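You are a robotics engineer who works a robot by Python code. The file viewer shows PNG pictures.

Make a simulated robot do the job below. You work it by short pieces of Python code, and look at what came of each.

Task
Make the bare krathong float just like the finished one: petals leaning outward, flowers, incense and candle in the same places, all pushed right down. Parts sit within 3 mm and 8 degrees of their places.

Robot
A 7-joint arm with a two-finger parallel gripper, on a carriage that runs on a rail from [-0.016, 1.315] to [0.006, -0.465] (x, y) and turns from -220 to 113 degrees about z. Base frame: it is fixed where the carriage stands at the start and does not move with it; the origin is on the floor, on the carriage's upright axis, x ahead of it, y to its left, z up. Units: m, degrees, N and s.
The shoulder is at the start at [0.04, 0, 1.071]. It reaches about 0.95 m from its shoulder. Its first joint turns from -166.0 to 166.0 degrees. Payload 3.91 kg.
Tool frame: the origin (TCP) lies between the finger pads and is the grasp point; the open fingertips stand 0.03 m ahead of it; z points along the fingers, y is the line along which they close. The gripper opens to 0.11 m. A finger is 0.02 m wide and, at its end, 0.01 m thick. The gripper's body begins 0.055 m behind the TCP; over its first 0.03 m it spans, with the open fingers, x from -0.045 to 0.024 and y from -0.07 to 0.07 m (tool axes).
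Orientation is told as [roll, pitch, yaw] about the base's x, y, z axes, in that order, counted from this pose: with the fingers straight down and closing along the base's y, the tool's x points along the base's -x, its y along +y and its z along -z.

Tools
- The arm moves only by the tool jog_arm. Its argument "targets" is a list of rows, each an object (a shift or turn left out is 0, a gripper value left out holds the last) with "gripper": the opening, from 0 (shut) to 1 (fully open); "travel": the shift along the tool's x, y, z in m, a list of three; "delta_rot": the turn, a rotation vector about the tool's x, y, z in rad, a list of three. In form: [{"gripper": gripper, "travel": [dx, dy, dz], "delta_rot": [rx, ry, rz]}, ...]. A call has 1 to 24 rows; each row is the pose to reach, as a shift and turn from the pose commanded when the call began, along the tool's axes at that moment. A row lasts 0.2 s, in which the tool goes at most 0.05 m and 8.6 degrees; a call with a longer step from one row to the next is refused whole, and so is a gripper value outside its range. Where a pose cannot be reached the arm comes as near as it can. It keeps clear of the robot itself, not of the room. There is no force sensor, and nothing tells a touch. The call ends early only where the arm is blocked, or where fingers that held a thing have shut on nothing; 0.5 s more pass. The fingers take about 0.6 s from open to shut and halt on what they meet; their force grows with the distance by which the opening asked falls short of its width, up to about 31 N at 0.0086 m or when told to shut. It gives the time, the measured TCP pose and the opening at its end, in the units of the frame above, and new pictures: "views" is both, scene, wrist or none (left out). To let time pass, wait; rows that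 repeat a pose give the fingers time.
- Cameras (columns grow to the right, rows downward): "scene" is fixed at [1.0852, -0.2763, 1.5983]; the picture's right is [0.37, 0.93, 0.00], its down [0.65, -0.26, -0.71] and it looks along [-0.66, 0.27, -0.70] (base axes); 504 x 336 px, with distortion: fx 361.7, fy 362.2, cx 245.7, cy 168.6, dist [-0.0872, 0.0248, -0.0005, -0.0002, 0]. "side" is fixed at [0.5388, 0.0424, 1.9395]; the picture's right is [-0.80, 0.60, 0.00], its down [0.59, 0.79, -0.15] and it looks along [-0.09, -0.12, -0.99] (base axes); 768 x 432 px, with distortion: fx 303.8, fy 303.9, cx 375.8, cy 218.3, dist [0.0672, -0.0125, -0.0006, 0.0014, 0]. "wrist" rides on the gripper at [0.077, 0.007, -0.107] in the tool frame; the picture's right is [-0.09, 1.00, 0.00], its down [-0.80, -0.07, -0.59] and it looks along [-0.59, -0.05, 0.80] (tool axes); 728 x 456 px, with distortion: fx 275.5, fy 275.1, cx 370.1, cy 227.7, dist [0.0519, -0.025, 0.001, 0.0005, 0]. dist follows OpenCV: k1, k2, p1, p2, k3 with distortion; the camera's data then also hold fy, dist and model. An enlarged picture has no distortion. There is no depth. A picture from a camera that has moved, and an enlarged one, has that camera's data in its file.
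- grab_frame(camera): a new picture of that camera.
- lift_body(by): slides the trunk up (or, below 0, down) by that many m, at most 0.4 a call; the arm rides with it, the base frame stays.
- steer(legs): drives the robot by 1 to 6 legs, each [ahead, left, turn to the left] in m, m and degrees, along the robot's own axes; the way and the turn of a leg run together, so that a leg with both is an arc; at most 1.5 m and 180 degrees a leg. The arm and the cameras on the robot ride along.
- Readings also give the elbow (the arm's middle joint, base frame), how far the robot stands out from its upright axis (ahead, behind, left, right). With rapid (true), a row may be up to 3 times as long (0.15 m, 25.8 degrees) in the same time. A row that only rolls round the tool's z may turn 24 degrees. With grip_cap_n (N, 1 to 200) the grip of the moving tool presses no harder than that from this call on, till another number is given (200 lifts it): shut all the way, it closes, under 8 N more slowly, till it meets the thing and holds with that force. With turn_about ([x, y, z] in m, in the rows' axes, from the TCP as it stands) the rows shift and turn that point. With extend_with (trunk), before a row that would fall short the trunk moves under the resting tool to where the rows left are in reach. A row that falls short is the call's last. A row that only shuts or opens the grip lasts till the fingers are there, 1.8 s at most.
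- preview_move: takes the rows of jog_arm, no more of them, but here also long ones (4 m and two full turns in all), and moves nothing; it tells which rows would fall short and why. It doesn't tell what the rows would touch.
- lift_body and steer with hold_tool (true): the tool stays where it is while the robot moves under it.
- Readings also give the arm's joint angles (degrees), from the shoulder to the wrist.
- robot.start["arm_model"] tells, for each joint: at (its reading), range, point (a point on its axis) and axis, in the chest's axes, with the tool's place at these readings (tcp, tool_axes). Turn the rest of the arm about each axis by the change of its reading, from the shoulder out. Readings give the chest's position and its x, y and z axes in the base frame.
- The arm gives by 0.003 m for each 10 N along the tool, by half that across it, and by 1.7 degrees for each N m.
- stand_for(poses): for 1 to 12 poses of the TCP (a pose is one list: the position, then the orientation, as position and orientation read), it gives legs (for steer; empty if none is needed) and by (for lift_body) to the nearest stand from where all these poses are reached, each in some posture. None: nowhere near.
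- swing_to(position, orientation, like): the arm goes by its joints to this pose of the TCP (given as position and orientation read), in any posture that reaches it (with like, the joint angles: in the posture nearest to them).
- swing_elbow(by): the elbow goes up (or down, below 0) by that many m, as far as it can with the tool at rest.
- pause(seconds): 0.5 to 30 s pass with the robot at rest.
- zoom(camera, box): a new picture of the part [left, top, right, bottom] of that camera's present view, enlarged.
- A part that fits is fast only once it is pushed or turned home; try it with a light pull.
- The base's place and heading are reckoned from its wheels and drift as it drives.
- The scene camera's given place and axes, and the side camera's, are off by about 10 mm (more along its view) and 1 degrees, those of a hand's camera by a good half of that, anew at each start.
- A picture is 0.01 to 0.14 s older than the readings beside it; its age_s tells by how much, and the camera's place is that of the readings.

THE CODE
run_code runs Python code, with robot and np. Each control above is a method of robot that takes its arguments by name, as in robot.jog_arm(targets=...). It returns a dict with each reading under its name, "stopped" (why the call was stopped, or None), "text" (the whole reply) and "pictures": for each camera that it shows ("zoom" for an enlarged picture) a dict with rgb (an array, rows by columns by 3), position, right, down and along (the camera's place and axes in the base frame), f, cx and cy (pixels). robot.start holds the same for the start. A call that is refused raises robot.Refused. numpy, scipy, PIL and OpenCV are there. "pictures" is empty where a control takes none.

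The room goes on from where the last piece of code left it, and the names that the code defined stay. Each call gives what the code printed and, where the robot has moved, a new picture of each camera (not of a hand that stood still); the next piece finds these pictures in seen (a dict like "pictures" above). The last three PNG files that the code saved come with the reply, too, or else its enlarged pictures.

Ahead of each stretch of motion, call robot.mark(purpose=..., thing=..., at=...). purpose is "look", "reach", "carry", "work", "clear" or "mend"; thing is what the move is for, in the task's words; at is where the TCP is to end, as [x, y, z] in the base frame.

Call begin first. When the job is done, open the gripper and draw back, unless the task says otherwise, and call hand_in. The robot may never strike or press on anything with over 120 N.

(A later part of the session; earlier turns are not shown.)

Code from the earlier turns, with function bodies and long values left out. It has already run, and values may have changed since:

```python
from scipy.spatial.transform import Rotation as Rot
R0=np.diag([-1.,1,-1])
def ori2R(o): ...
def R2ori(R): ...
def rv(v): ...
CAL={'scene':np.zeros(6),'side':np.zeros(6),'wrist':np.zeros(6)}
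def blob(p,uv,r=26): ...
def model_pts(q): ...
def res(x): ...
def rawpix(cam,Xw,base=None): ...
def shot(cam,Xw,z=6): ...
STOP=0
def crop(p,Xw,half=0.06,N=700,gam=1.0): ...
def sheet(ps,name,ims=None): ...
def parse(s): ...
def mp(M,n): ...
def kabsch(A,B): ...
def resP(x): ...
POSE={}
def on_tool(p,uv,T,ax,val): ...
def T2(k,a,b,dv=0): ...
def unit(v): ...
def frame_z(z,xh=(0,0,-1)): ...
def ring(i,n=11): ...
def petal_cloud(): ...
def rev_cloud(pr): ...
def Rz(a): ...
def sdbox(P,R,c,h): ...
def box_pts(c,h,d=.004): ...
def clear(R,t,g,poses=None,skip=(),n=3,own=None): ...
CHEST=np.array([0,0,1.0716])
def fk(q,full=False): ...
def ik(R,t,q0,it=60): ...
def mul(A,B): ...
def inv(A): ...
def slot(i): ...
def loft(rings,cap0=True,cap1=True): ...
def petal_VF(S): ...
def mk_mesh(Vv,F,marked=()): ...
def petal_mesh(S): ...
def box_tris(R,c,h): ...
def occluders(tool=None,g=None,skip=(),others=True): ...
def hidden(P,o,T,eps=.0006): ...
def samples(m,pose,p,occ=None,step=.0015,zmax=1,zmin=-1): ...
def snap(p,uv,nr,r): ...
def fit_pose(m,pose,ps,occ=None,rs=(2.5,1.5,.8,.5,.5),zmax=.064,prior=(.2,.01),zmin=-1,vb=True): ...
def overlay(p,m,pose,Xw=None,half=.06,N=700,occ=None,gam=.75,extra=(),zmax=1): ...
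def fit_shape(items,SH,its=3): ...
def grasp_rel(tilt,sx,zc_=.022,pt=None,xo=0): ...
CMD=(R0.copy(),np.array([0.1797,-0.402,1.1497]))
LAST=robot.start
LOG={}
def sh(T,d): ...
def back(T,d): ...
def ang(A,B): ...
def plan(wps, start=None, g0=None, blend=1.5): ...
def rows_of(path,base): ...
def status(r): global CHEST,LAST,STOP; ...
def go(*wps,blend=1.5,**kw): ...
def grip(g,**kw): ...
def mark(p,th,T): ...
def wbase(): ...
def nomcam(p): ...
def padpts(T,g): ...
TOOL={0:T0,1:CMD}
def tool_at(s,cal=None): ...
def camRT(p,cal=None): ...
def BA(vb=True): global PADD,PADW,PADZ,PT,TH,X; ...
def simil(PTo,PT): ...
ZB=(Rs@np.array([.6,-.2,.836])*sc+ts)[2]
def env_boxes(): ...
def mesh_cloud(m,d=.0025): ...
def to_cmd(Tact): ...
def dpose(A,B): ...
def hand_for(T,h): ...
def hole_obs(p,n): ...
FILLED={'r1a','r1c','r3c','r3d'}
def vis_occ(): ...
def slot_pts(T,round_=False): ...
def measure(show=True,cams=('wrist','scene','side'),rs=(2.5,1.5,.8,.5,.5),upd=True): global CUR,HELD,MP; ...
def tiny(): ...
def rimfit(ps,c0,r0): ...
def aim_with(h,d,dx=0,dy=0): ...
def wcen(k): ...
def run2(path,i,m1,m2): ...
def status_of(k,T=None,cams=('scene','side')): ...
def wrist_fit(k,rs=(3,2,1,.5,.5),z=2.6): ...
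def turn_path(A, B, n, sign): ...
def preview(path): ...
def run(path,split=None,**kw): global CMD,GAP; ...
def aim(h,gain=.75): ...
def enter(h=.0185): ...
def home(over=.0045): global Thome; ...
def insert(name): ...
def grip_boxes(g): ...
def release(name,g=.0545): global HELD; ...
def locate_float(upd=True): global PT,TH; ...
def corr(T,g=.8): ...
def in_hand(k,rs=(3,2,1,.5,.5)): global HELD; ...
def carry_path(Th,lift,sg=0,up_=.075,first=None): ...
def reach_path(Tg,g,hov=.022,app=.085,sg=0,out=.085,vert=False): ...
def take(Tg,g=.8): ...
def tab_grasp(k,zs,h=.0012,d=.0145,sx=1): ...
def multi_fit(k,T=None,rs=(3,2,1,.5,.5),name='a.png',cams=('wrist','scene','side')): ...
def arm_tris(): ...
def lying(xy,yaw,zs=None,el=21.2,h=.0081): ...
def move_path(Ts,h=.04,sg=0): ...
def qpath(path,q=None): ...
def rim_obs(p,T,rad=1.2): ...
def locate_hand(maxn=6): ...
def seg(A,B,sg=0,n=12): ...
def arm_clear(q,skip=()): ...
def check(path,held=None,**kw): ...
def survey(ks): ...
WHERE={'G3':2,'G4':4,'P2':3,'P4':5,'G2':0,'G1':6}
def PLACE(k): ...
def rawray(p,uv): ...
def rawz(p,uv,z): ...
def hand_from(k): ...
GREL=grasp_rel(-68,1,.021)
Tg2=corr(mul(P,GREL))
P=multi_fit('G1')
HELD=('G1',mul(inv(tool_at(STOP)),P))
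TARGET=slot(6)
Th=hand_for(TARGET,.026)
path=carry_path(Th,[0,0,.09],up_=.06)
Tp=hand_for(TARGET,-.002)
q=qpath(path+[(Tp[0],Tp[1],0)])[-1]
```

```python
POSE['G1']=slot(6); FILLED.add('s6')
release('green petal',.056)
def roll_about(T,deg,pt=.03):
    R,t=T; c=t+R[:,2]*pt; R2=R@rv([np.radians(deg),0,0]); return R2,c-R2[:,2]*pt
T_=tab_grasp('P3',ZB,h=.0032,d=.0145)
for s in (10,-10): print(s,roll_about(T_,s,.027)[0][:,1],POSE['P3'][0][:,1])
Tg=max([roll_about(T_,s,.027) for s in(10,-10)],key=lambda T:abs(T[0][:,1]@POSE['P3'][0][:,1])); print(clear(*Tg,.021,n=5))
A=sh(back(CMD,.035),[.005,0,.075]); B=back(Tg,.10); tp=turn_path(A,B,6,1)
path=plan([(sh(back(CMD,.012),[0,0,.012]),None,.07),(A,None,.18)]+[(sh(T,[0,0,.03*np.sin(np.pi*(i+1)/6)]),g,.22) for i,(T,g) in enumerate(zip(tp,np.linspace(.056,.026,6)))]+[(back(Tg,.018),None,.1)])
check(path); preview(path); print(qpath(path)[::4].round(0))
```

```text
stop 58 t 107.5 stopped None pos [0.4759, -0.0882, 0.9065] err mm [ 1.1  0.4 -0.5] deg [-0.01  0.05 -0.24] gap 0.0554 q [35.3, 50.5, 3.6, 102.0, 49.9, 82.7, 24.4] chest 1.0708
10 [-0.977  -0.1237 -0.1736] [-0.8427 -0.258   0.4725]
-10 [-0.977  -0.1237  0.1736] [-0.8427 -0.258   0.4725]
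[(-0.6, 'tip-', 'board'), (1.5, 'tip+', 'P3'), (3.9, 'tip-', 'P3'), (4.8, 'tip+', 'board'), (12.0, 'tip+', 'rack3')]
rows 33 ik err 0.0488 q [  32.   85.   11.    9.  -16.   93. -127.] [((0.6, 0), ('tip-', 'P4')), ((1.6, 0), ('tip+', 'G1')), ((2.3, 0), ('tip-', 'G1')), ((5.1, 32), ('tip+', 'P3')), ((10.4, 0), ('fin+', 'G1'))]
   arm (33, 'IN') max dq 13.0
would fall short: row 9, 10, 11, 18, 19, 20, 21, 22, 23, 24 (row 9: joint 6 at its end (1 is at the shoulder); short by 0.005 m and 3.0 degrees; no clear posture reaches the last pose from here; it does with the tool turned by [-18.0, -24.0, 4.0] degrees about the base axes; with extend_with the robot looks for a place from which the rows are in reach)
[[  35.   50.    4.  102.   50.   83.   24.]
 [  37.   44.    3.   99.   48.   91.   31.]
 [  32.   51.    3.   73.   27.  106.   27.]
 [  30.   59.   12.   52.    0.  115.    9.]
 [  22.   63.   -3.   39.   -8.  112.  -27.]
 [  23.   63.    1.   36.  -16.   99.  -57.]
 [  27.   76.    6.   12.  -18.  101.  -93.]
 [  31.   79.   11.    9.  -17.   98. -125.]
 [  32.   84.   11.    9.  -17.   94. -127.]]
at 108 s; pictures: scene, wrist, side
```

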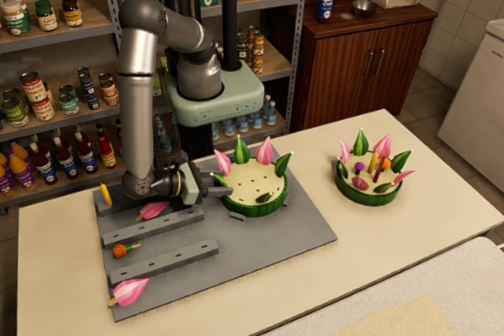

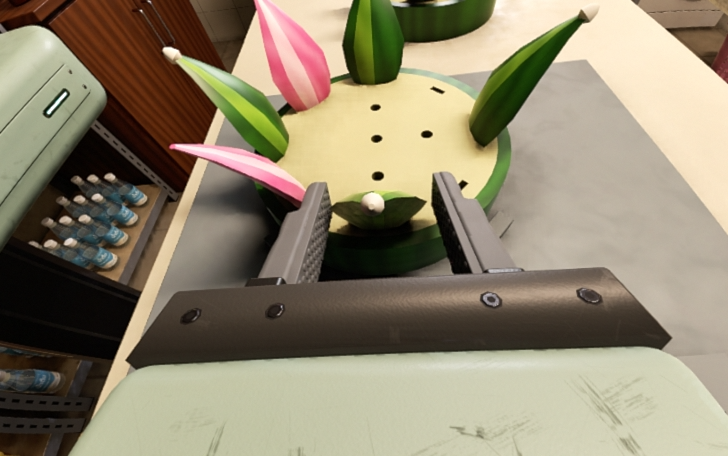

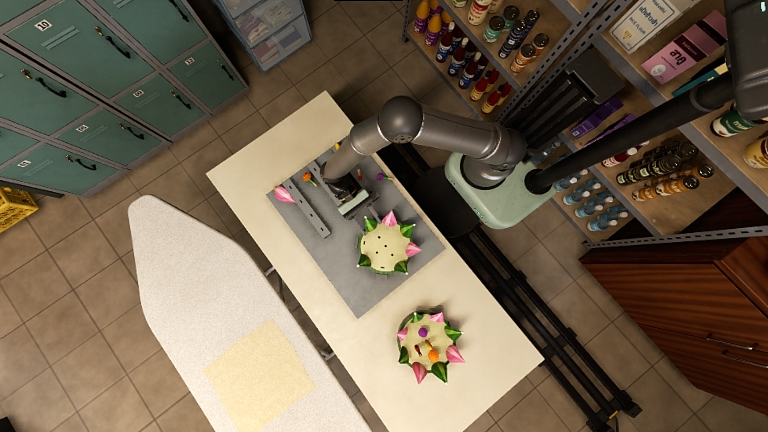

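```python
Mid=(Rz(np.radians(25))@R0,np.array([.60,-.21,.99]))
A=sh(back(CMD,.035),[.005,0,.065]); M1=(Rz(np.radians(-60))@rv([0,np.radians(15),0])@R0,np.array([.545,-.17,1.01]))
print(R2ori(CMD[0]),R2ori(M1[0]))
path=plan([(sh(back(CMD,.012),[0,0,.012]),None,.07),(A,None,.18),(M1,.05,.2),(Mid,.03,.2)])
check(path); preview(path)
```

```text
[  0.1462  68.2065 -89.5196] [  0.  15. -60.]
rows 23 ik err 0.0 q [ 27.  39.   9.  81.  -7.  60. -41.] [((0.6, 0), ('tip-', 'P4')), ((1.6, 0), ('tip+', 'G1')), ((2.3, 0), ('tip-', 'G1')), ((10.4, 0), ('fin+', 'G1')), ((16.6, 1), ('fin-', 'G1'))]
   arm (33, 'IN') max dq 7.0
every row is in reach
at 108 s; pictures: scene, wrist, side
```

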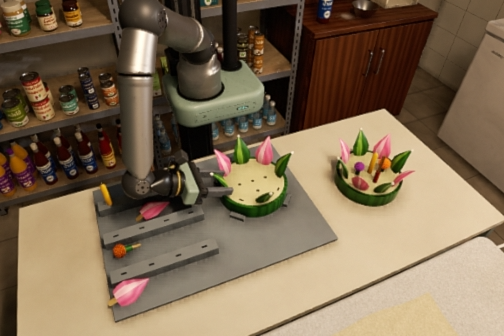

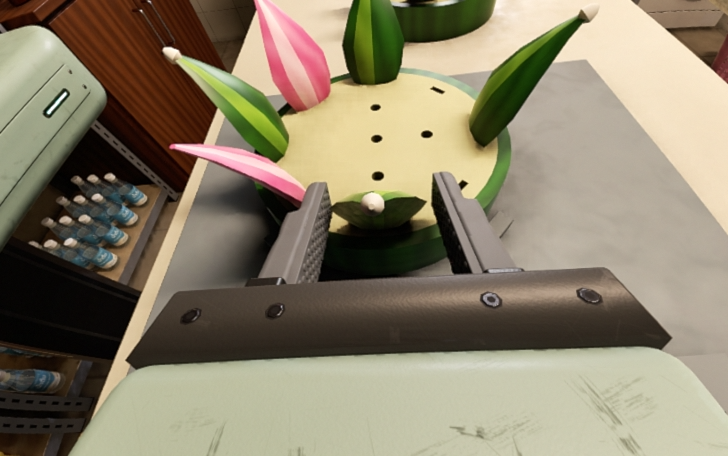

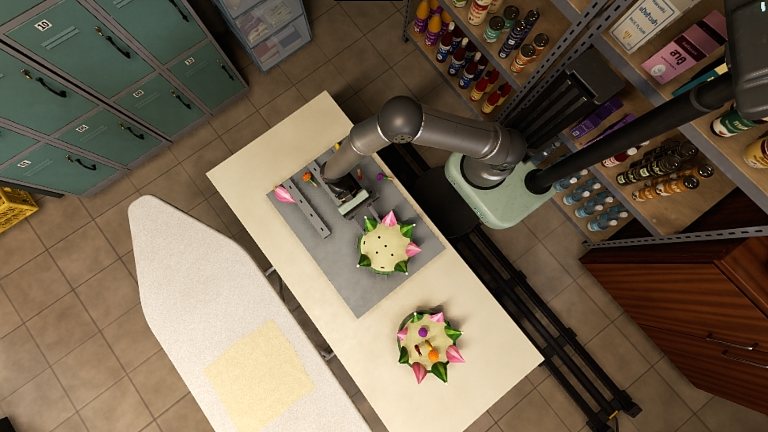

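```python
mark('clear','green petal',Mid); run(path); locate_hand(); d0=CAL[STOP].copy(); c0=np.array(LAST['chest position']); print(LAST['robot x, y, heading'],c0)
mark('reach','pink petal',Tg)
r=robot.steer(legs=[[0.002,-0.17,0]]); print(r['text'])
dv=np.array(r['chest position'])-c0; dv[2]=0; CMD=sh(CMD,dv); CHEST=CHEST+dv; ROFF=np.zeros(3)
def status(r):
    global LAST,STOP
    r['position']=(np.array(r['position'])+ROFF).round(4).tolist()
    LAST=r; STOP+=1
    if abs(r['chest position'][2]-CHEST[2])>.002: CHEST[2]=r['chest position'][2]
    e=np.array(r['position'])-CMD[1]; a=np.degrees(Rot.from_matrix(ori2R(r['orientation'])@CMD[0].T).as_rotvec())
    LOG[STOP]=(CMD,r['position'],r['orientation'],r['joint angles'],r['finger_gap'])
    print('stop',STOP,'t',r['clock'],'stopped',r['stopped'],'pos',r['position'],'err mm',(e*1000).round(1),'deg',a.round(2),'gap',r['finger_gap'],'q',r['joint angles'],'chest',r['chest position'][2])
status(r); locate_hand(); print(d0); survey(['G1','P4','G2']); tiny()
```

```text
stop 59 t 112.4 stopped None pos [0.5994, -0.2089, 0.9898] err mm [-0.6  1.1 -0.2] deg [-0.04  0.09 -0.  ] gap 0.0302 q [26.1, 39.1, 8.9, 81.5, -6.6, 59.9, -41.0] chest 1.071
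 hand from ['r3c', 'r3d', 'r3b', 'r2d', 'r3a', 's7'] [] deg [-0.27  0.29 -1.1 ] mm [-0.06  0.49 -0.62] inl 0.67
[0.0014, -0.0013, 0.1] [-0.001  -0.0004  1.071 ]
clock: 114.0
position: [0.6039, -0.3759, 0.9904]
orientation: [0.0, 0.1, 25.3]
finger_gap: 0.0302
joint angles: [26.1, 39.1, 8.8, 81.5, -6.6, 59.8, -40.8]
elbow: [0.284, -0.281, 1.3422]
trunk travel left (down, up): [-0.517, 0.073]
robot x, y, heading: [0.0021, -0.171, 0.4]
stands out: [0.652, 0.209, 1.696, 0.505]
chest position: [0.0029, -0.1708, 1.0716]
chest axes: [[1.0, 0.0066, 0.0], [-0.0066, 1.0, 0.0002], [0.0, -0.0002, 1.0]]
stop 60 t 114.0 stopped None pos [0.6039, -0.3759, 0.9904] err mm [0.  4.5 0.4] deg [-0.04  0.09  0.3 ] gap 0.0302 q [26.1, 39.1, 8.8, 81.5, -6.6, 59.8, -40.8] chest 1.0716
 hand from ['r3a', 'r3b', 'r2b', 'r3c', 'r2c', 'r3d'] [] deg [-0.18  0.02  0.22] mm [-0.55  4.03 -0.08] inl 1.0
[-0.0047  0.005  -0.0192 -0.0001  0.0005 -0.0006]
float shift mm [-1.03  1.01] deg -1.32 n 12 maxres 0.8
  fit n [167, 182] med 0.48 inl 0.95
G1 vs place (array([0.46, 0.29, 0.23]), array([-0.5 ,  2.08,  0.53]))
  fit n [196, 189] med 0.37 inl 0.98
P4 vs place (array([ 0.24, -0.49,  0.21]), array([-0.06,  1.37, -2.49]))
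  fit n [187, 191] med 0.51 inl 0.93
G2 vs place (array([ 0.51, -0.31, -0.01]), array([0.22, 2.44, 0.14]))
at 114 s; pictures: scene, wrist, side, t.png
```

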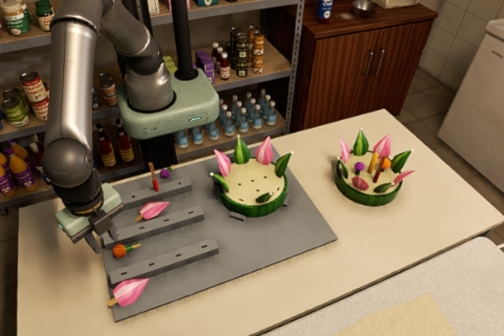

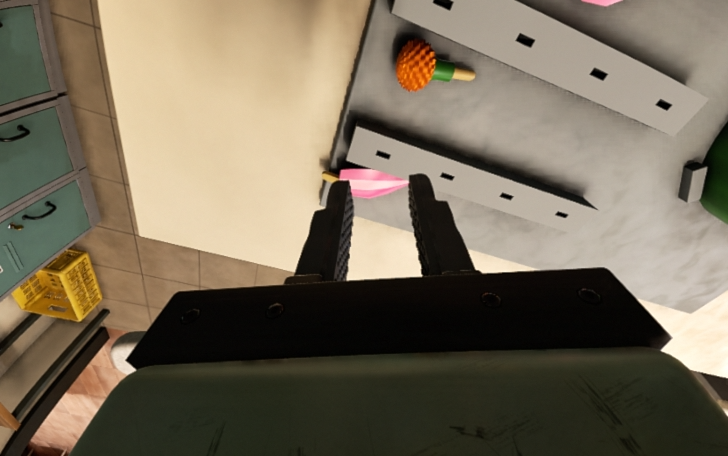

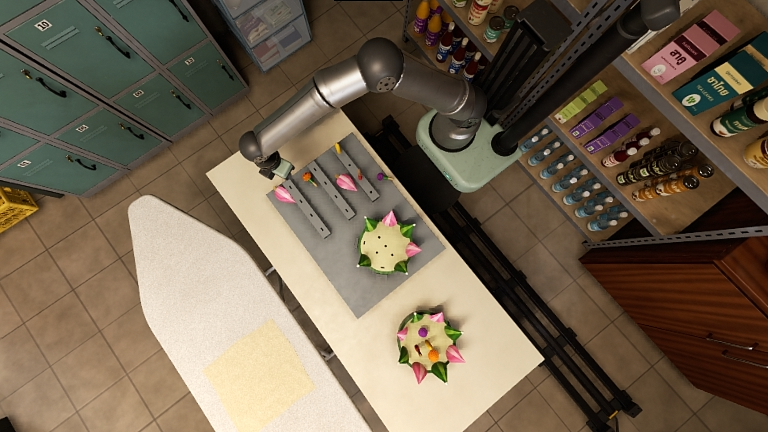

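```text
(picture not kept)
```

```python
CMD=(Rz(np.radians(.33))@CMD[0],CMD[1]+np.array([-.0003,.003,0])); TOOL[STOP]=CMD; CAL[STOP]=np.array([0,0,0,-.0002,.001,0])
P=multi_fit('P3',cams=('scene','side')); 
B=back(Tg,.07); path=plan([(T,.026,.2) for T in turn_path(CMD,B,3,0)]+[(back(Tg,.018),None,.08)]); check(path); preview(path)
assert np.linalg.norm(P[1]-POSE['P3'][1])<.003
mark('reach','pink petal',Tg); run(path); locate_hand(); P=multi_fit('P3')
```

```text
fit n [259, 254] med 0.49 inl 0.97
P3 vs expected (world mm) [-0.0468  0.0681 -0.0836] [0.05 0.07 0.04] y [-0.8424 -0.2574  0.4734] z [-0.1196  0.946   0.3014]
rows 14 ik err 0.0 q [  27.   66.   20.   49.  -23.   77. -107.] [((5.1, 13), ('tip+', 'P3')), ((11.5, 13), ('tip-', 'P3')), ((13.9, 13), ('tip+', 'rack3')), ((16.7, 13), ('tip-', 'board')), ((71.4, 7), ('tip-', 'rack3'))]
   arm (172, 'board') max dq 8.0
every row is in reach
stop 61 t 117.9 stopped None pos [0.6736, -0.4038, 0.8826] err mm [-1.5  1.9 -0.8] deg [-0.09 -0.11 -0.22] gap 0.0273 q [26.9, 66.2, 19.2, 49.0, -22.2, 76.6, -106.9] chest 1.0716
 hand from ['r2a', 'r1b'] [] deg [-0.04 -0.04 -0.32] mm [-2.02  0.38 -0.79] inl 0.9
  fit n [202, 133, 239] med 0.69 inl 0.94
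P3 vs expected (world mm) [-0.2397  0.0369 -0.1426] [0.32 0.2  0.32] y [-0.8404 -0.2538  0.4788] z [-0.1169  0.9476  0.2972]
at 118 s; pictures: scene, wrist, side, a.png
```

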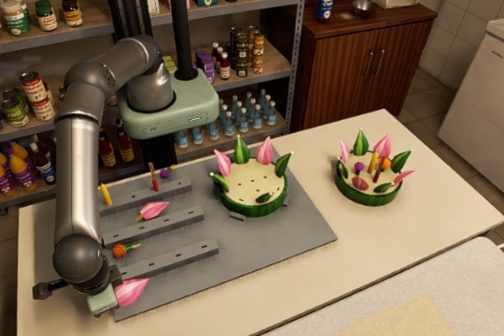

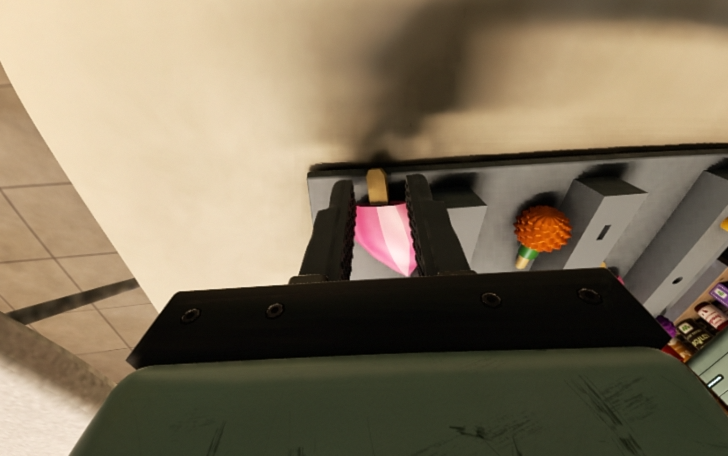

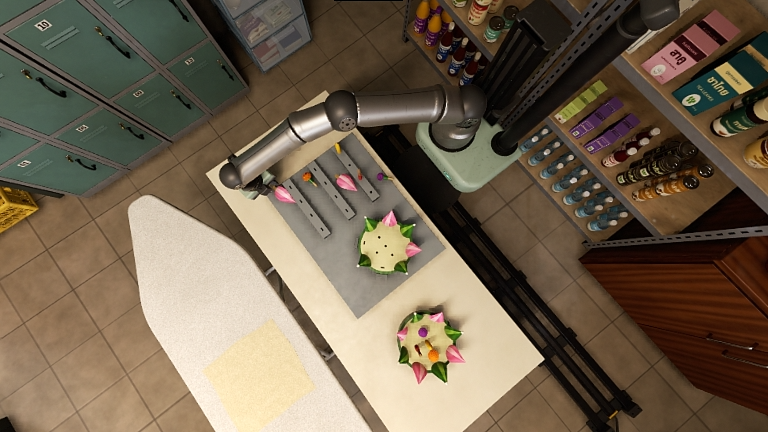

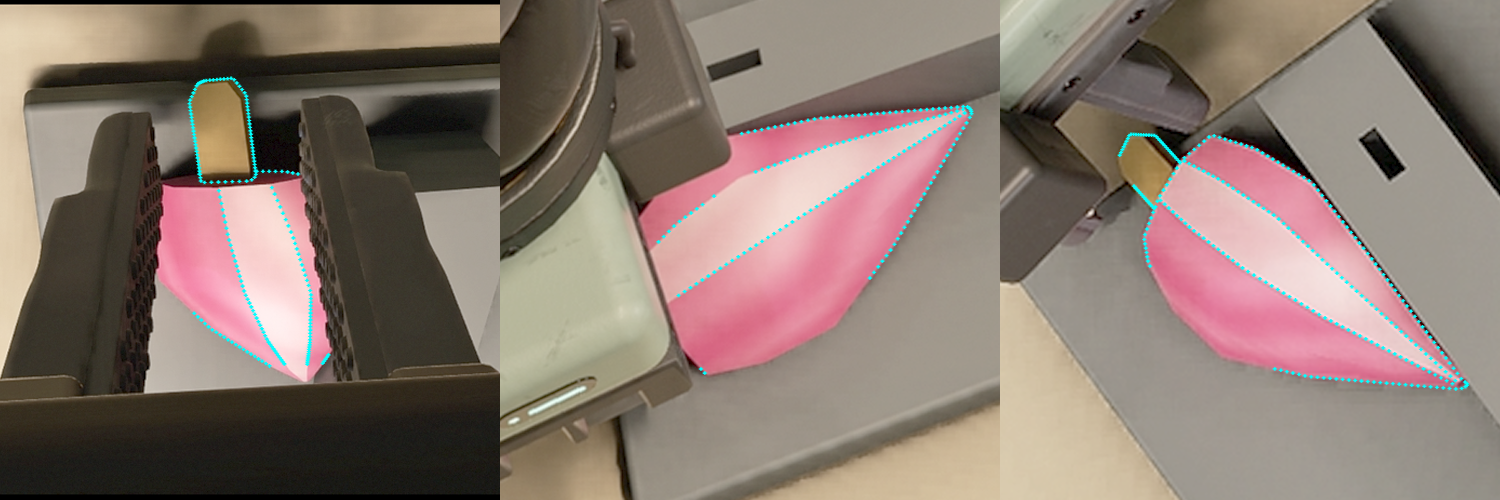

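```python
Tg2=corr(sh(Tg,[.0008,-.0008,-.0004]),.9)
run(plan([(back(Tg2,.012),.021,.05),(Tg2,None,.04)],blend=.8)+[(Tg2[0],Tg2[1],0.)])
locate_hand(); P=multi_fit('P3')
```

```text
stop 62 t 119.3 stopped None pos [0.6762, -0.4048, 0.8669] err mm [1.6 2.4 0.9] deg [ 0.01 -0.1  -0.22] gap 0.011 q [26.7, 67.9, 19.0, 48.4, -22.4, 75.6, -106.9] chest 1.0716
 hand from ['r2a', 'r1b'] [] deg [-0.08 -0.14 -0.31] mm [0.58 1.67 1.07] inl 0.9
  fit n [41, 31, 88] med 1.35 inl 0.64
P3 vs expected (world mm) [1.2964 1.4651 0.7807] [-2.94  1.85 -4.54] y [-0.8737 -0.291   0.3898] z [-0.1796  0.9377  0.2974]
at 119 s; pictures: scene, wrist, side, a.png
```

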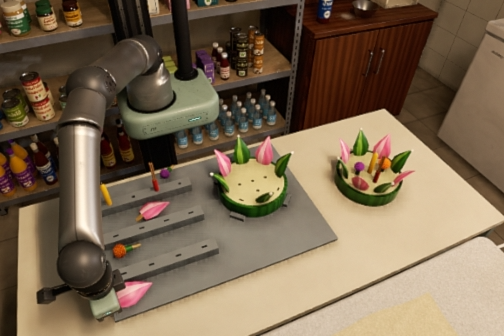

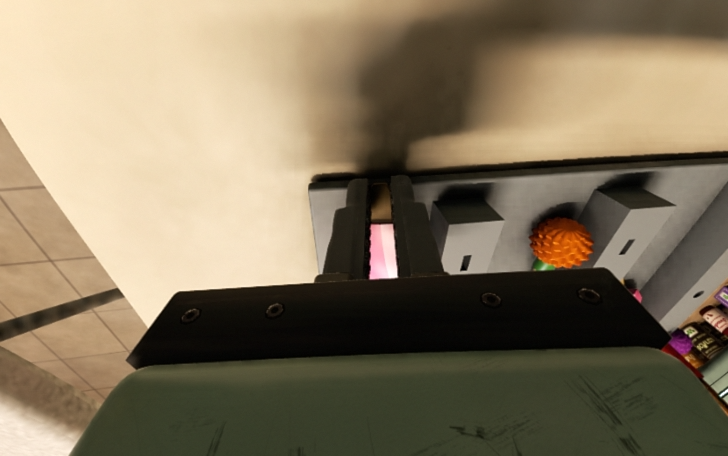

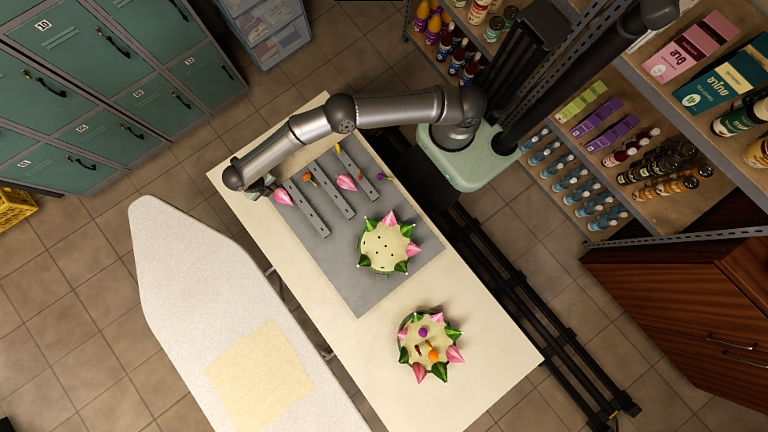

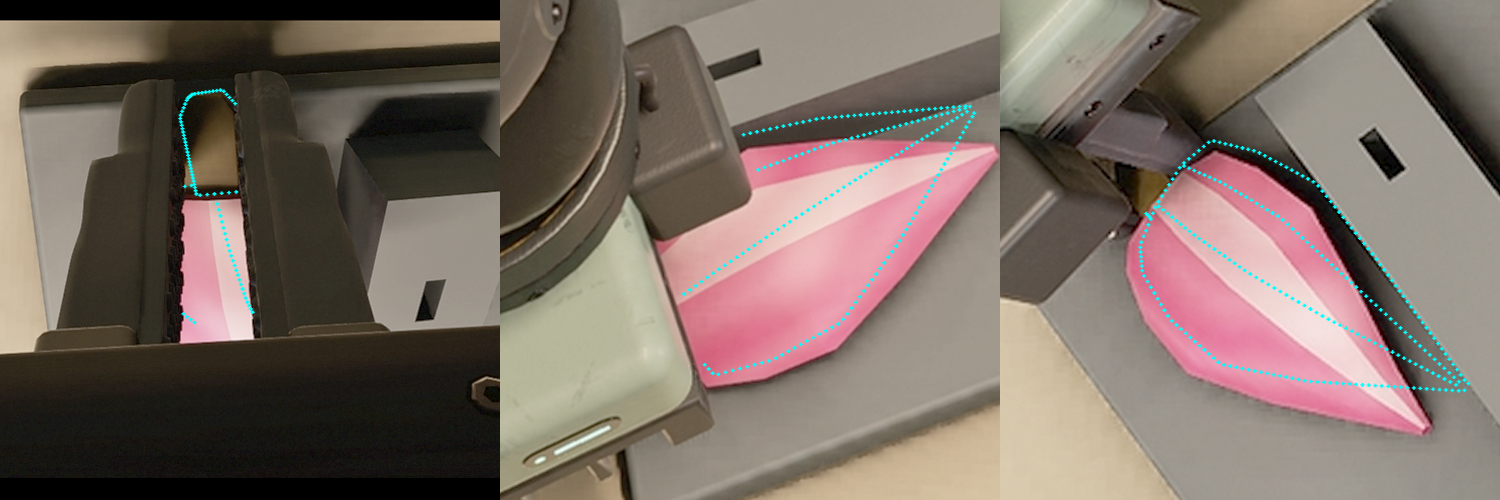

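```python
def aligned_guess(k):
    T=tool_at(STOP); R,t=POSE[k]; y=T[0][:,1]*np.sign(T[0][:,1]@R[:,1]); z=unit(R[:,2]-y*(y@R[:,2]))
    return np.array([np.cross(y,z),y,z]).T,t-y*(y@(t-T[1]))
P=multi_fit('P3',aligned_guess('P3'),rs=(4,3,2,1,.5,.5)); HELD=('P3',mul(inv(tool_at(STOP)),P))
Ls=lying((.655,-.07),80); Ls=(Ls[0]@rv(unit([35,0,95])*np.radians(3)),Ls[1]); print(Ls[0][:,1])
Ts=mul(Ls,inv(HELD[1])); print(R2ori(Ts[0]),Ts[1],clear(*Ts,.012,skip=['P3']),clear(*Ts,.02,skip=['P3']))
GREL=grasp_rel(35,1,.024,xo=-.002); print(clear(*mul(Ls,GREL),.064,skip=['P3'],n=6),clear(*mul(slot(1),GREL),.055,skip=['P3'],n=8))
path=move_path(Ts,h=.045); check(path,HELD,gap=.012)
```

```text
fit n [63, 150, 221] med 0.55 inl 0.91
P3 vs expected (world mm) [-0.3095  1.3145  1.3551] [-0.25 -2.15 10.28] y [-0.9266 -0.1728  0.3341] z [-0.0573  0.9426  0.3289]
[-0.9836  0.1725  0.0523]
[-6.5701 -1.7254 76.4737] [ 0.6488 -0.0854  0.8652] [(0.1, 'tip+', 'board'), (2.6, 'tip-', 'board'), (13.3, 'tip+', 'table')] [(-0.4, 'tip+', 'board'), (3.1, 'tip-', 'board'), (12.8, 'tip+', 'table')]
[(-0.4, 'tip-', 'board'), (3.5, 'tip+', 'board'), (12.8, 'tip-', 'table'), (16.7, 'tip+', 'table'), (21.5, 'fin-', 'board'), (23.8, 'body', 'G2')] [(0.8, 'tip+', 'G3'), (0.9, 'tip-', 'G2'), (8.0, 'fin+', 'G3'), (8.2, 'fin-', 'G2'), (16.3, 'tip+', 'float'), (16.3, 'tip-', 'float'), (21.6, 'cam', 'P4'), (35.9, 'cam', 'G4')]
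rows 16 ik err 0.0 q [  2.  49.  15.  88. -20.  39. -54.] [((0.1, 15), ('tip+', 'board')), ((2.6, 15), ('tip-', 'board')), ((13.3, 15), ('tip+', 'table')), ((15.8, 15), ('tip-', 'table')), ((20.3, 0), ('tip+', 'rack3'))]
   arm (106, 'G2') max dq 7.0
at 119 s; pictures: a.png
```

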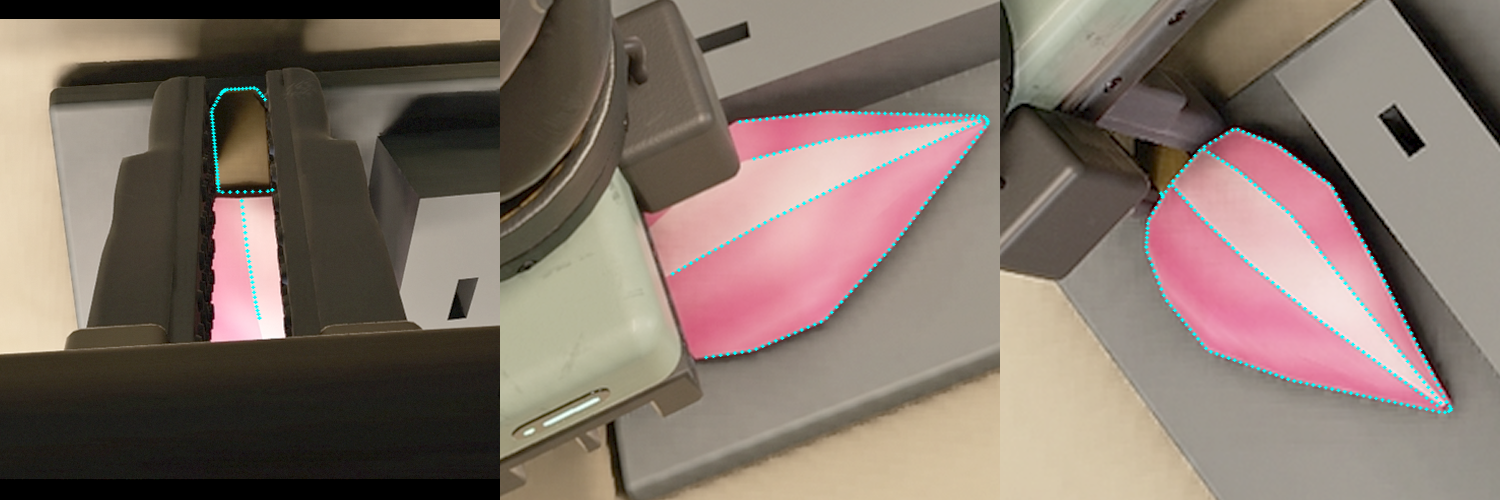

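```python
Ls=lying((.655,-.085),80); Ls=(Ls[0]@rv(unit([35,0,95])*np.radians(1.5)),Ls[1]); Ts=sh(mul(Ls,inv(HELD[1])),[0,0,.0006]); path=move_path(Ts,h=.045)
mark('carry','pink petal',Ts); run(path+[(Ts[0],Ts[1],.02)]); HELD=None
P=multi_fit('P3',lying((.655,-.085),80),cams=('scene','side'),rs=(4,3,2,1,.5,.5),name='b.png'); POSE['P3']=P
Tg=mul(P,GREL)
path=plan([(sh(CMD,[0,0,.018]),.05,.08),(back(Tg,.024),.064,.15)]); check(path)
assert abs(P[0][2,1])<.1
mark('reach','pink petal',Tg); run(path); locate_hand(); P=multi_fit('P3')
```

```text
stop 63 t 122.8 stopped None pos [0.648, -0.0975, 0.8649] err mm [-0.1  2.8 -0.8] deg [-0.07 -0.22 -0.1 ] gap 0.0197 q [2.4, 48.0, 14.0, 89.2, -19.6, 36.6, -54.6] chest 1.0716
  fit n [166, 137] med 0.27 inl 1.0
P3 vs expected (world mm) [-0.564   2.2372  0.1144] [ 0.89 -0.04  0.27] y [-0.9825  0.1862  0.01  ] z [0.1772 0.9151 0.3622]
rows 8 ik err 0.0 q [-20.  65.   2.  55. -30.  82. -48.] [((3.5, 0), ('tip+', 'board')), ((5.5, 0), ('tip+', 'P3')), ((7.3, 0), ('tip-', 'P3')), ((8.8, 0), ('tip-', 'board')), ((18.2, 4), ('body', 'G2'))]
   arm (99, 'G2') max dq 9.0
stop 64 t 125.0 stopped None pos [0.6647, -0.0295, 0.8834] err mm [-0.2  0.5 -2.2] deg [-0.15 -0.05 -0.  ] gap 0.0637 q [-20.1, 65.2, 2.3, 54.0, -30.1, 82.5, -47.7] chest 1.0716
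 hand from ['s7'] [45] deg [-0.06  0.16 -0.14] mm [ 0.56 -0.11 -1.25] inl 1.0
  fit n [277, 238, 235] med 0.77 inl 0.88
P3 vs expected (world mm) [ 0.3037 -0.0366  0.541 ] [-0.16  0.03 -0.22] y [-0.9827  0.185   0.0055] z [0.1744 0.9159 0.3617]
at 125 s; pictures: scene, wrist, side, b.png, a.png
```

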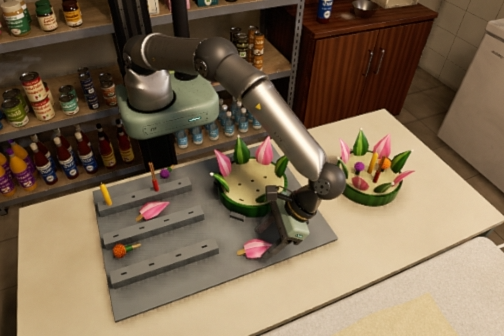

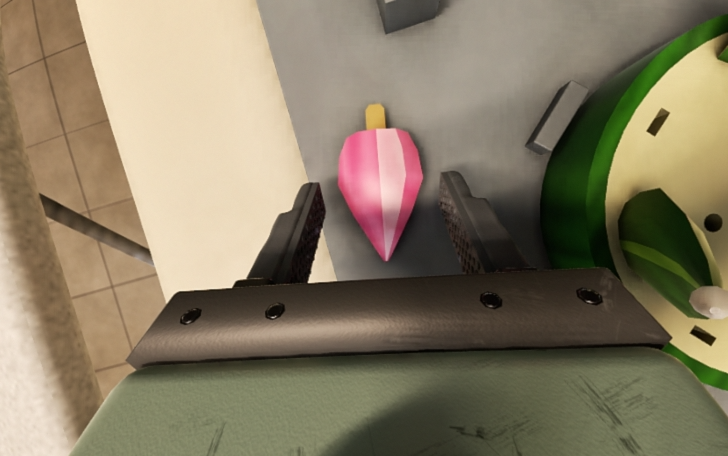

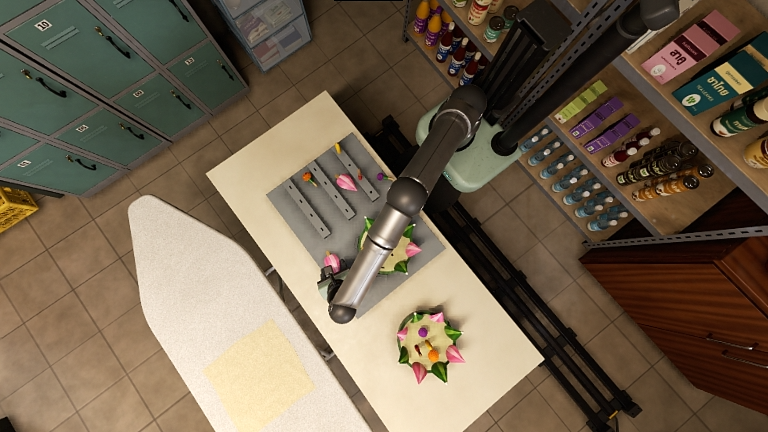

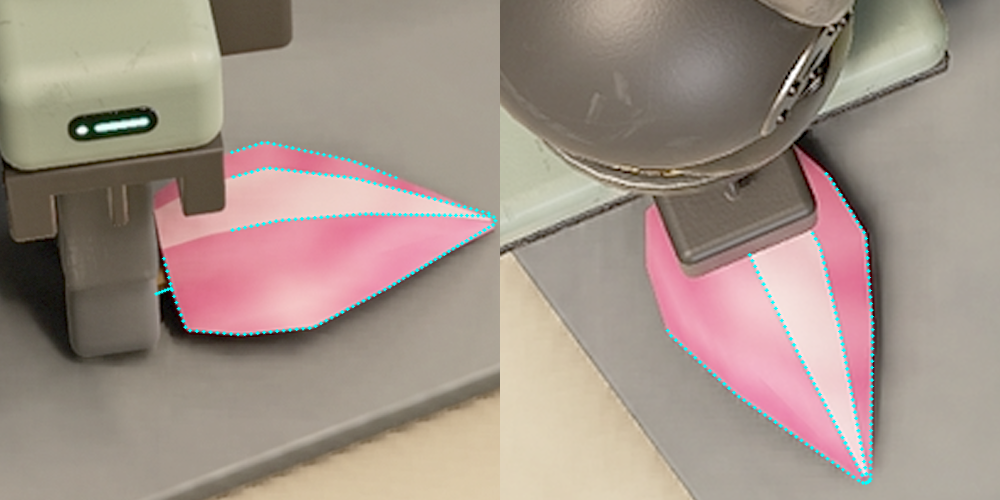

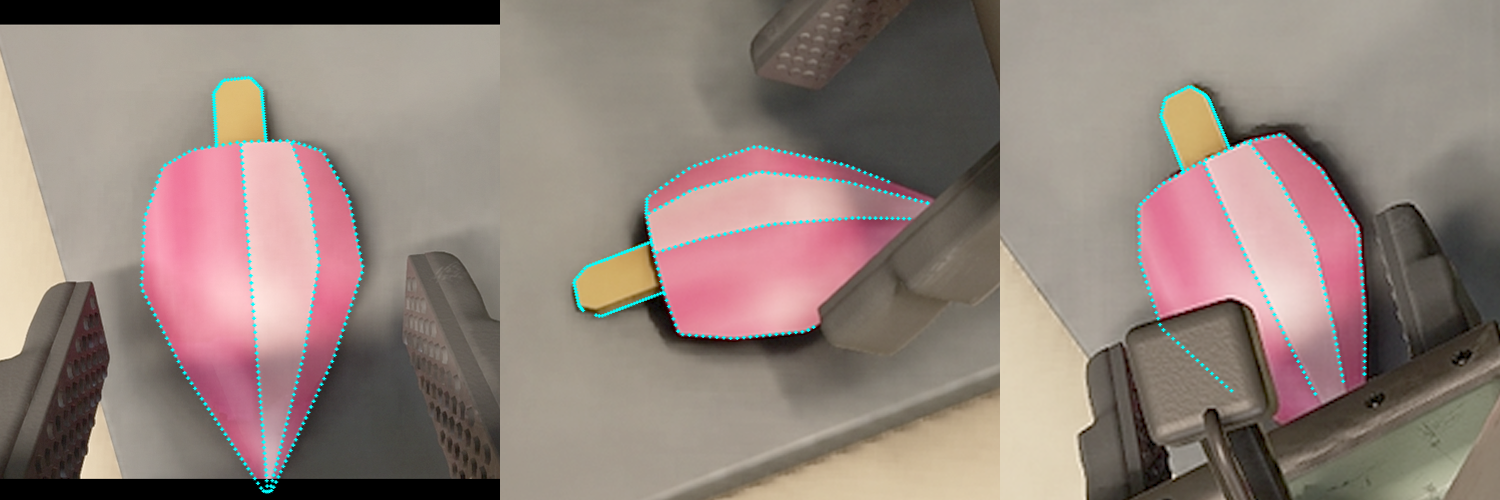

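```python
take(Tg,.5); im=in_hand('P3'); sheet(None,'a.png',[im])
WHERE['P3']=1; TARGET=slot(1); Th=hand_for(TARGET,.0265)
path=carry_path(Th,[.005,0,.155],up_=.075); check(path,HELD,gap=.052); preview(path)
```

```text
stop 65 t 126.8 stopped None pos [0.6618, -0.0422, 0.864] err mm [-0.1  0.8 -2.2] deg [-0.15 -0.05 -0.  ] gap 0.0504 q [-19.3, 65.5, 2.0, 56.8, -30.5, 79.3, -47.0] chest 1.0716
 hand from ['s7'] [28] deg [-0.06  0.18 -0.1 ] mm [ 0.55 -0.25 -1.88] inl 1.0
  fit n [273] med 0.35 inl 0.98
P3 wrist vs model [ 0.336  -0.1575  0.1634] [-0.08  0.04  0.4 ]
 in hand vs plan (array([-1.23, -0.18,  0.57]), array([-0.23, -0.05,  0.28]))
rows 20 ik err 0.0 q [  6.  29.  32. 122.  20.   0. -47.] [((6.1, 0), ('tip-', 'board')), ((6.7, 0), ('tip+', 'board')), ((10.8, 19), ('tip+', 'G3')), ((10.8, 19), ('tip-', 'G2')), ((18.7, 19), ('held', 'G3'))]
   arm (89, 'G2') max dq 11.0
every row is in reach
at 127 s; pictures: scene, wrist, side, a.png
```

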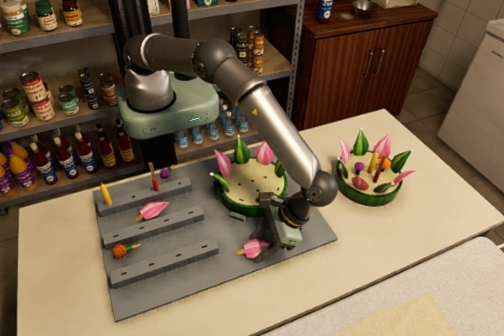

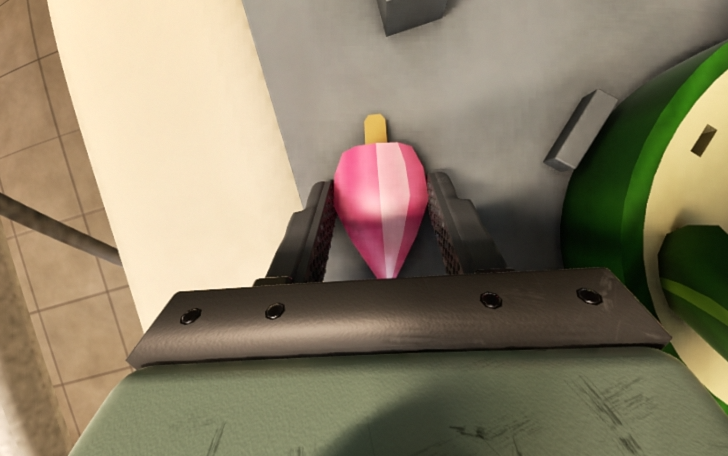

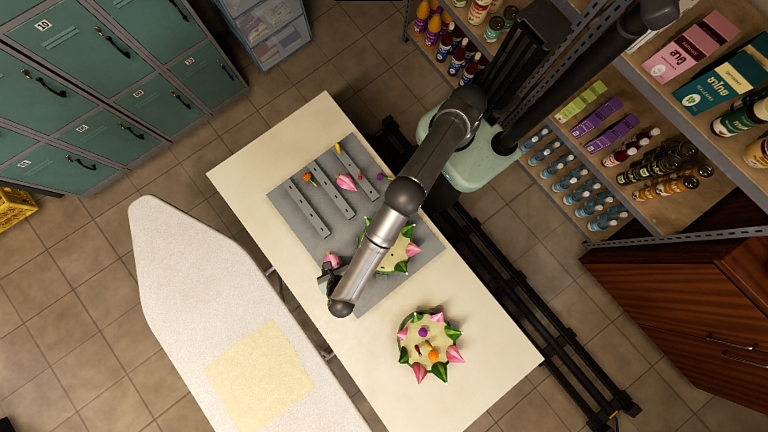

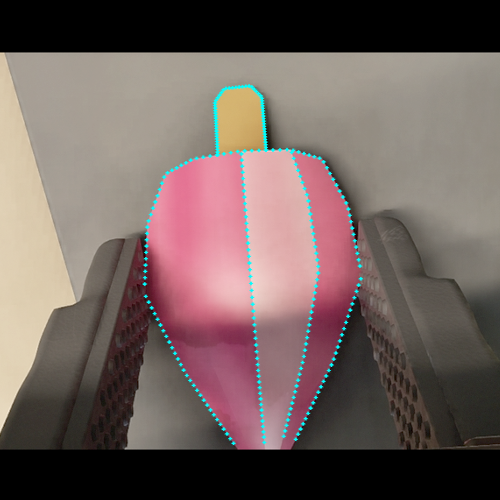

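```python
mark('carry','pink petal',hand_for(TARGET,0)); run(path); locate_hand(); measure()
```

```text
stop 66 t 131.2 stopped None pos [0.5259, 0.0606, 0.9433] err mm [ 2.9  2.4 -1.4] deg [-0.3   0.34 -0.01] gap 0.0504 q [5.1, 29.4, 30.1, 121.3, 18.7, 1.0, -44.5] chest 1.0716
 hand from ['hi'] [33, 26] deg [-0.15  0.28  0.01] mm [ 2.19  1.33 -0.77] inl 0.97
  fit n [272, 97, 124, 157] med 0.52 inl 0.97
 in-hand change (array([ 0.26,  0.  , -0.01]), array([0.04, 0.26, 0.04]))
 base vs target (array([ 2.51, -0.5 , 25.68]), array([0.12, 0.57, 0.06])) tip [ 2.3  -0.45  3.68]
at 131 s; pictures: scene, wrist, side, a.png
```

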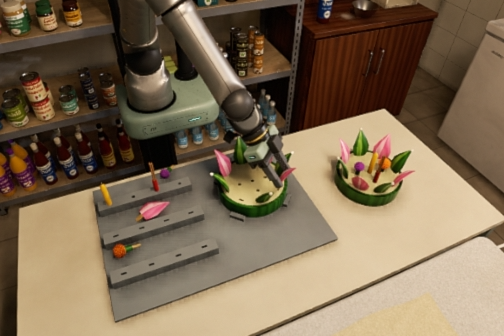

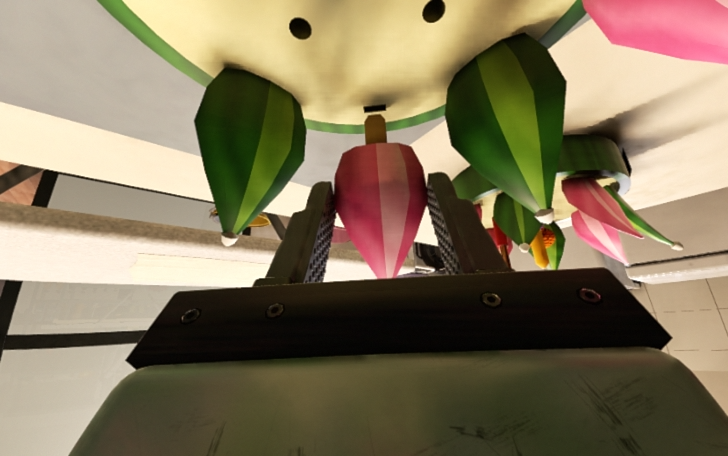

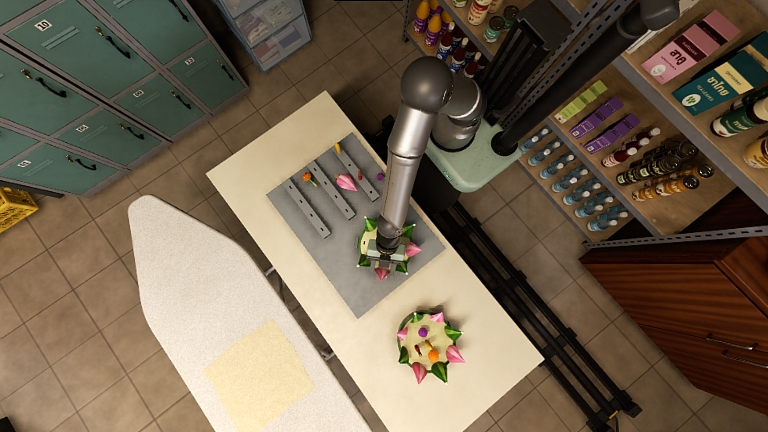

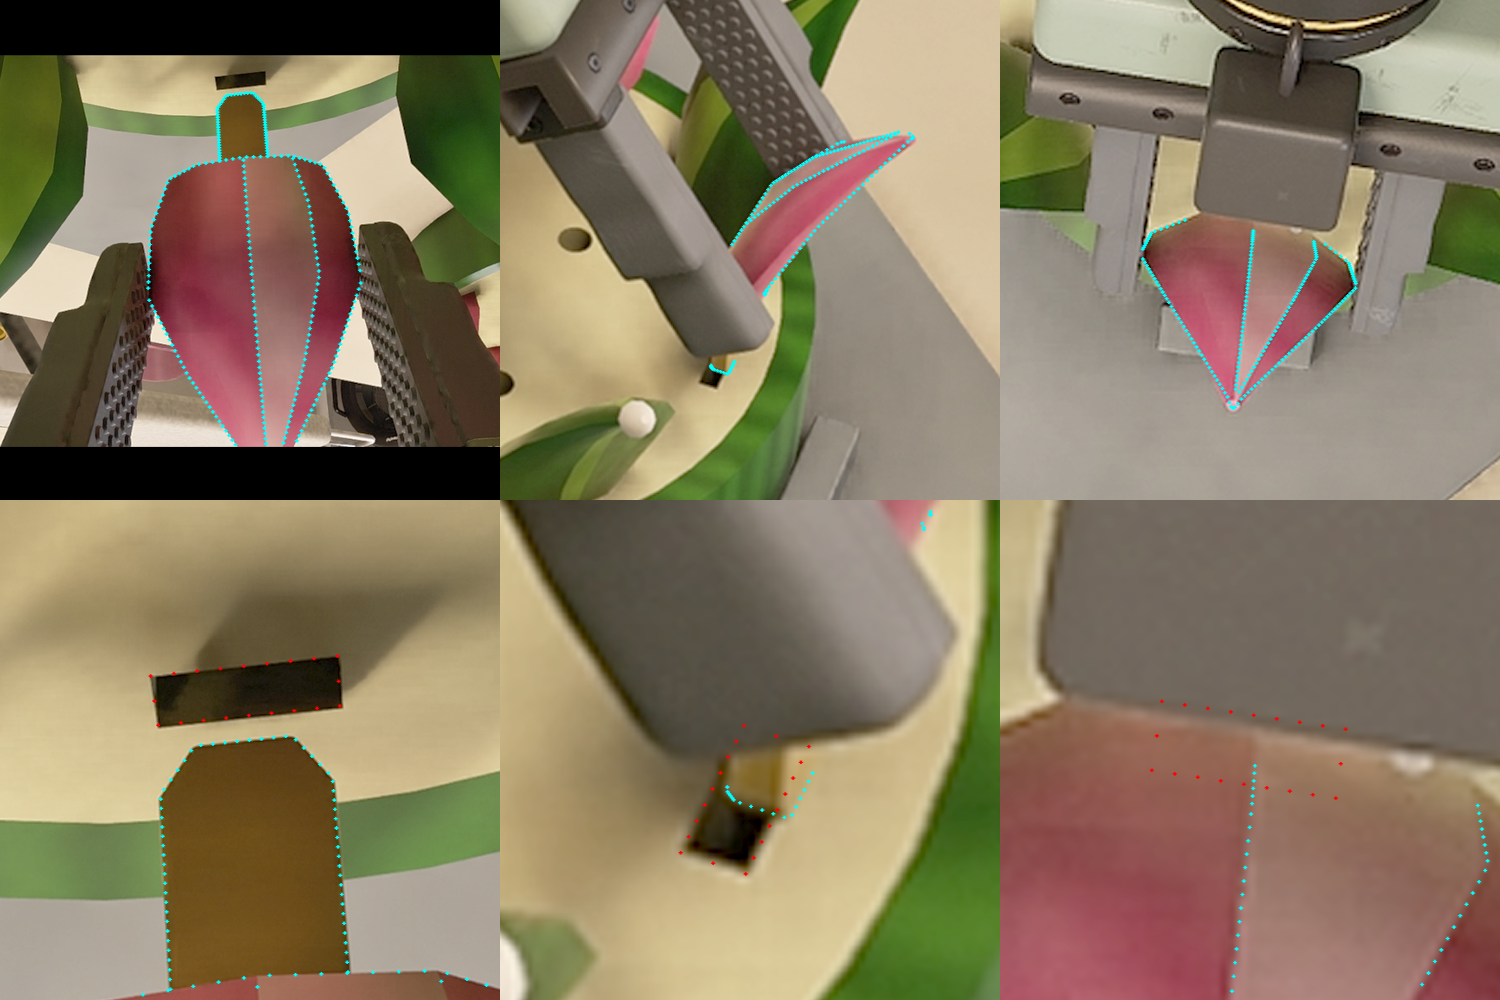

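```python
home.__defaults__=(.003,)
insert('pink petal')
```

```text
stop 67 t 132.1 stopped None pos [0.5211, 0.0594, 0.936] err mm [ 0.4  2.7 -1.4] deg [-0.42  0.17  0.02] gap 0.0504 q [6.5, 30.5, 31.7, 122.5, 18.2, -1.5, -44.9] chest 1.0716
 hand from ['ho', 'hi'] [36, 25] deg [-0.22  0.13  0.03] mm [ 1.49  1.87 -0.98] inl 0.99
  fit n [256, 89, 116, 169] med 0.62 inl 0.92
 in-hand change (array([-0.13,  0.01,  0.07]), array([-0.04, -0.05, -0.04]))
 base vs target (array([ 0.08,  0.69, 18.37]), array([-0.19, -0.11, -0.02])) tip [ 0.12  0.62 -3.63]
stop 68 t 133.0 stopped None pos [0.5215, 0.0604, 0.9188] err mm [0.3 4.  2.7] deg [-0.09 -0.21  0.01] gap 0.0504 q [7.1, 33.5, 32.3, 122.8, 17.1, -4.5, -45.3] chest 1.0726
 hand from ['ho', 'hi', 's7'] [] deg [-0.21 -0.12  0.02] mm [0.94 1.75 1.96] inl 1.0
  fit n [209, 81, 115, 169] med 0.54 inl 0.91
 in-hand change (array([ 0.17,  0.03, -0.19]), array([ 0.04, -0.41,  0.08]))
 base vs target (array([-0.1 ,  0.49, -0.23]), array([-0.13, -0.6 ,  0.07])) tip [  0.13   0.44 -22.23]
at 133 s; pictures: scene, wrist, side, a.png
```

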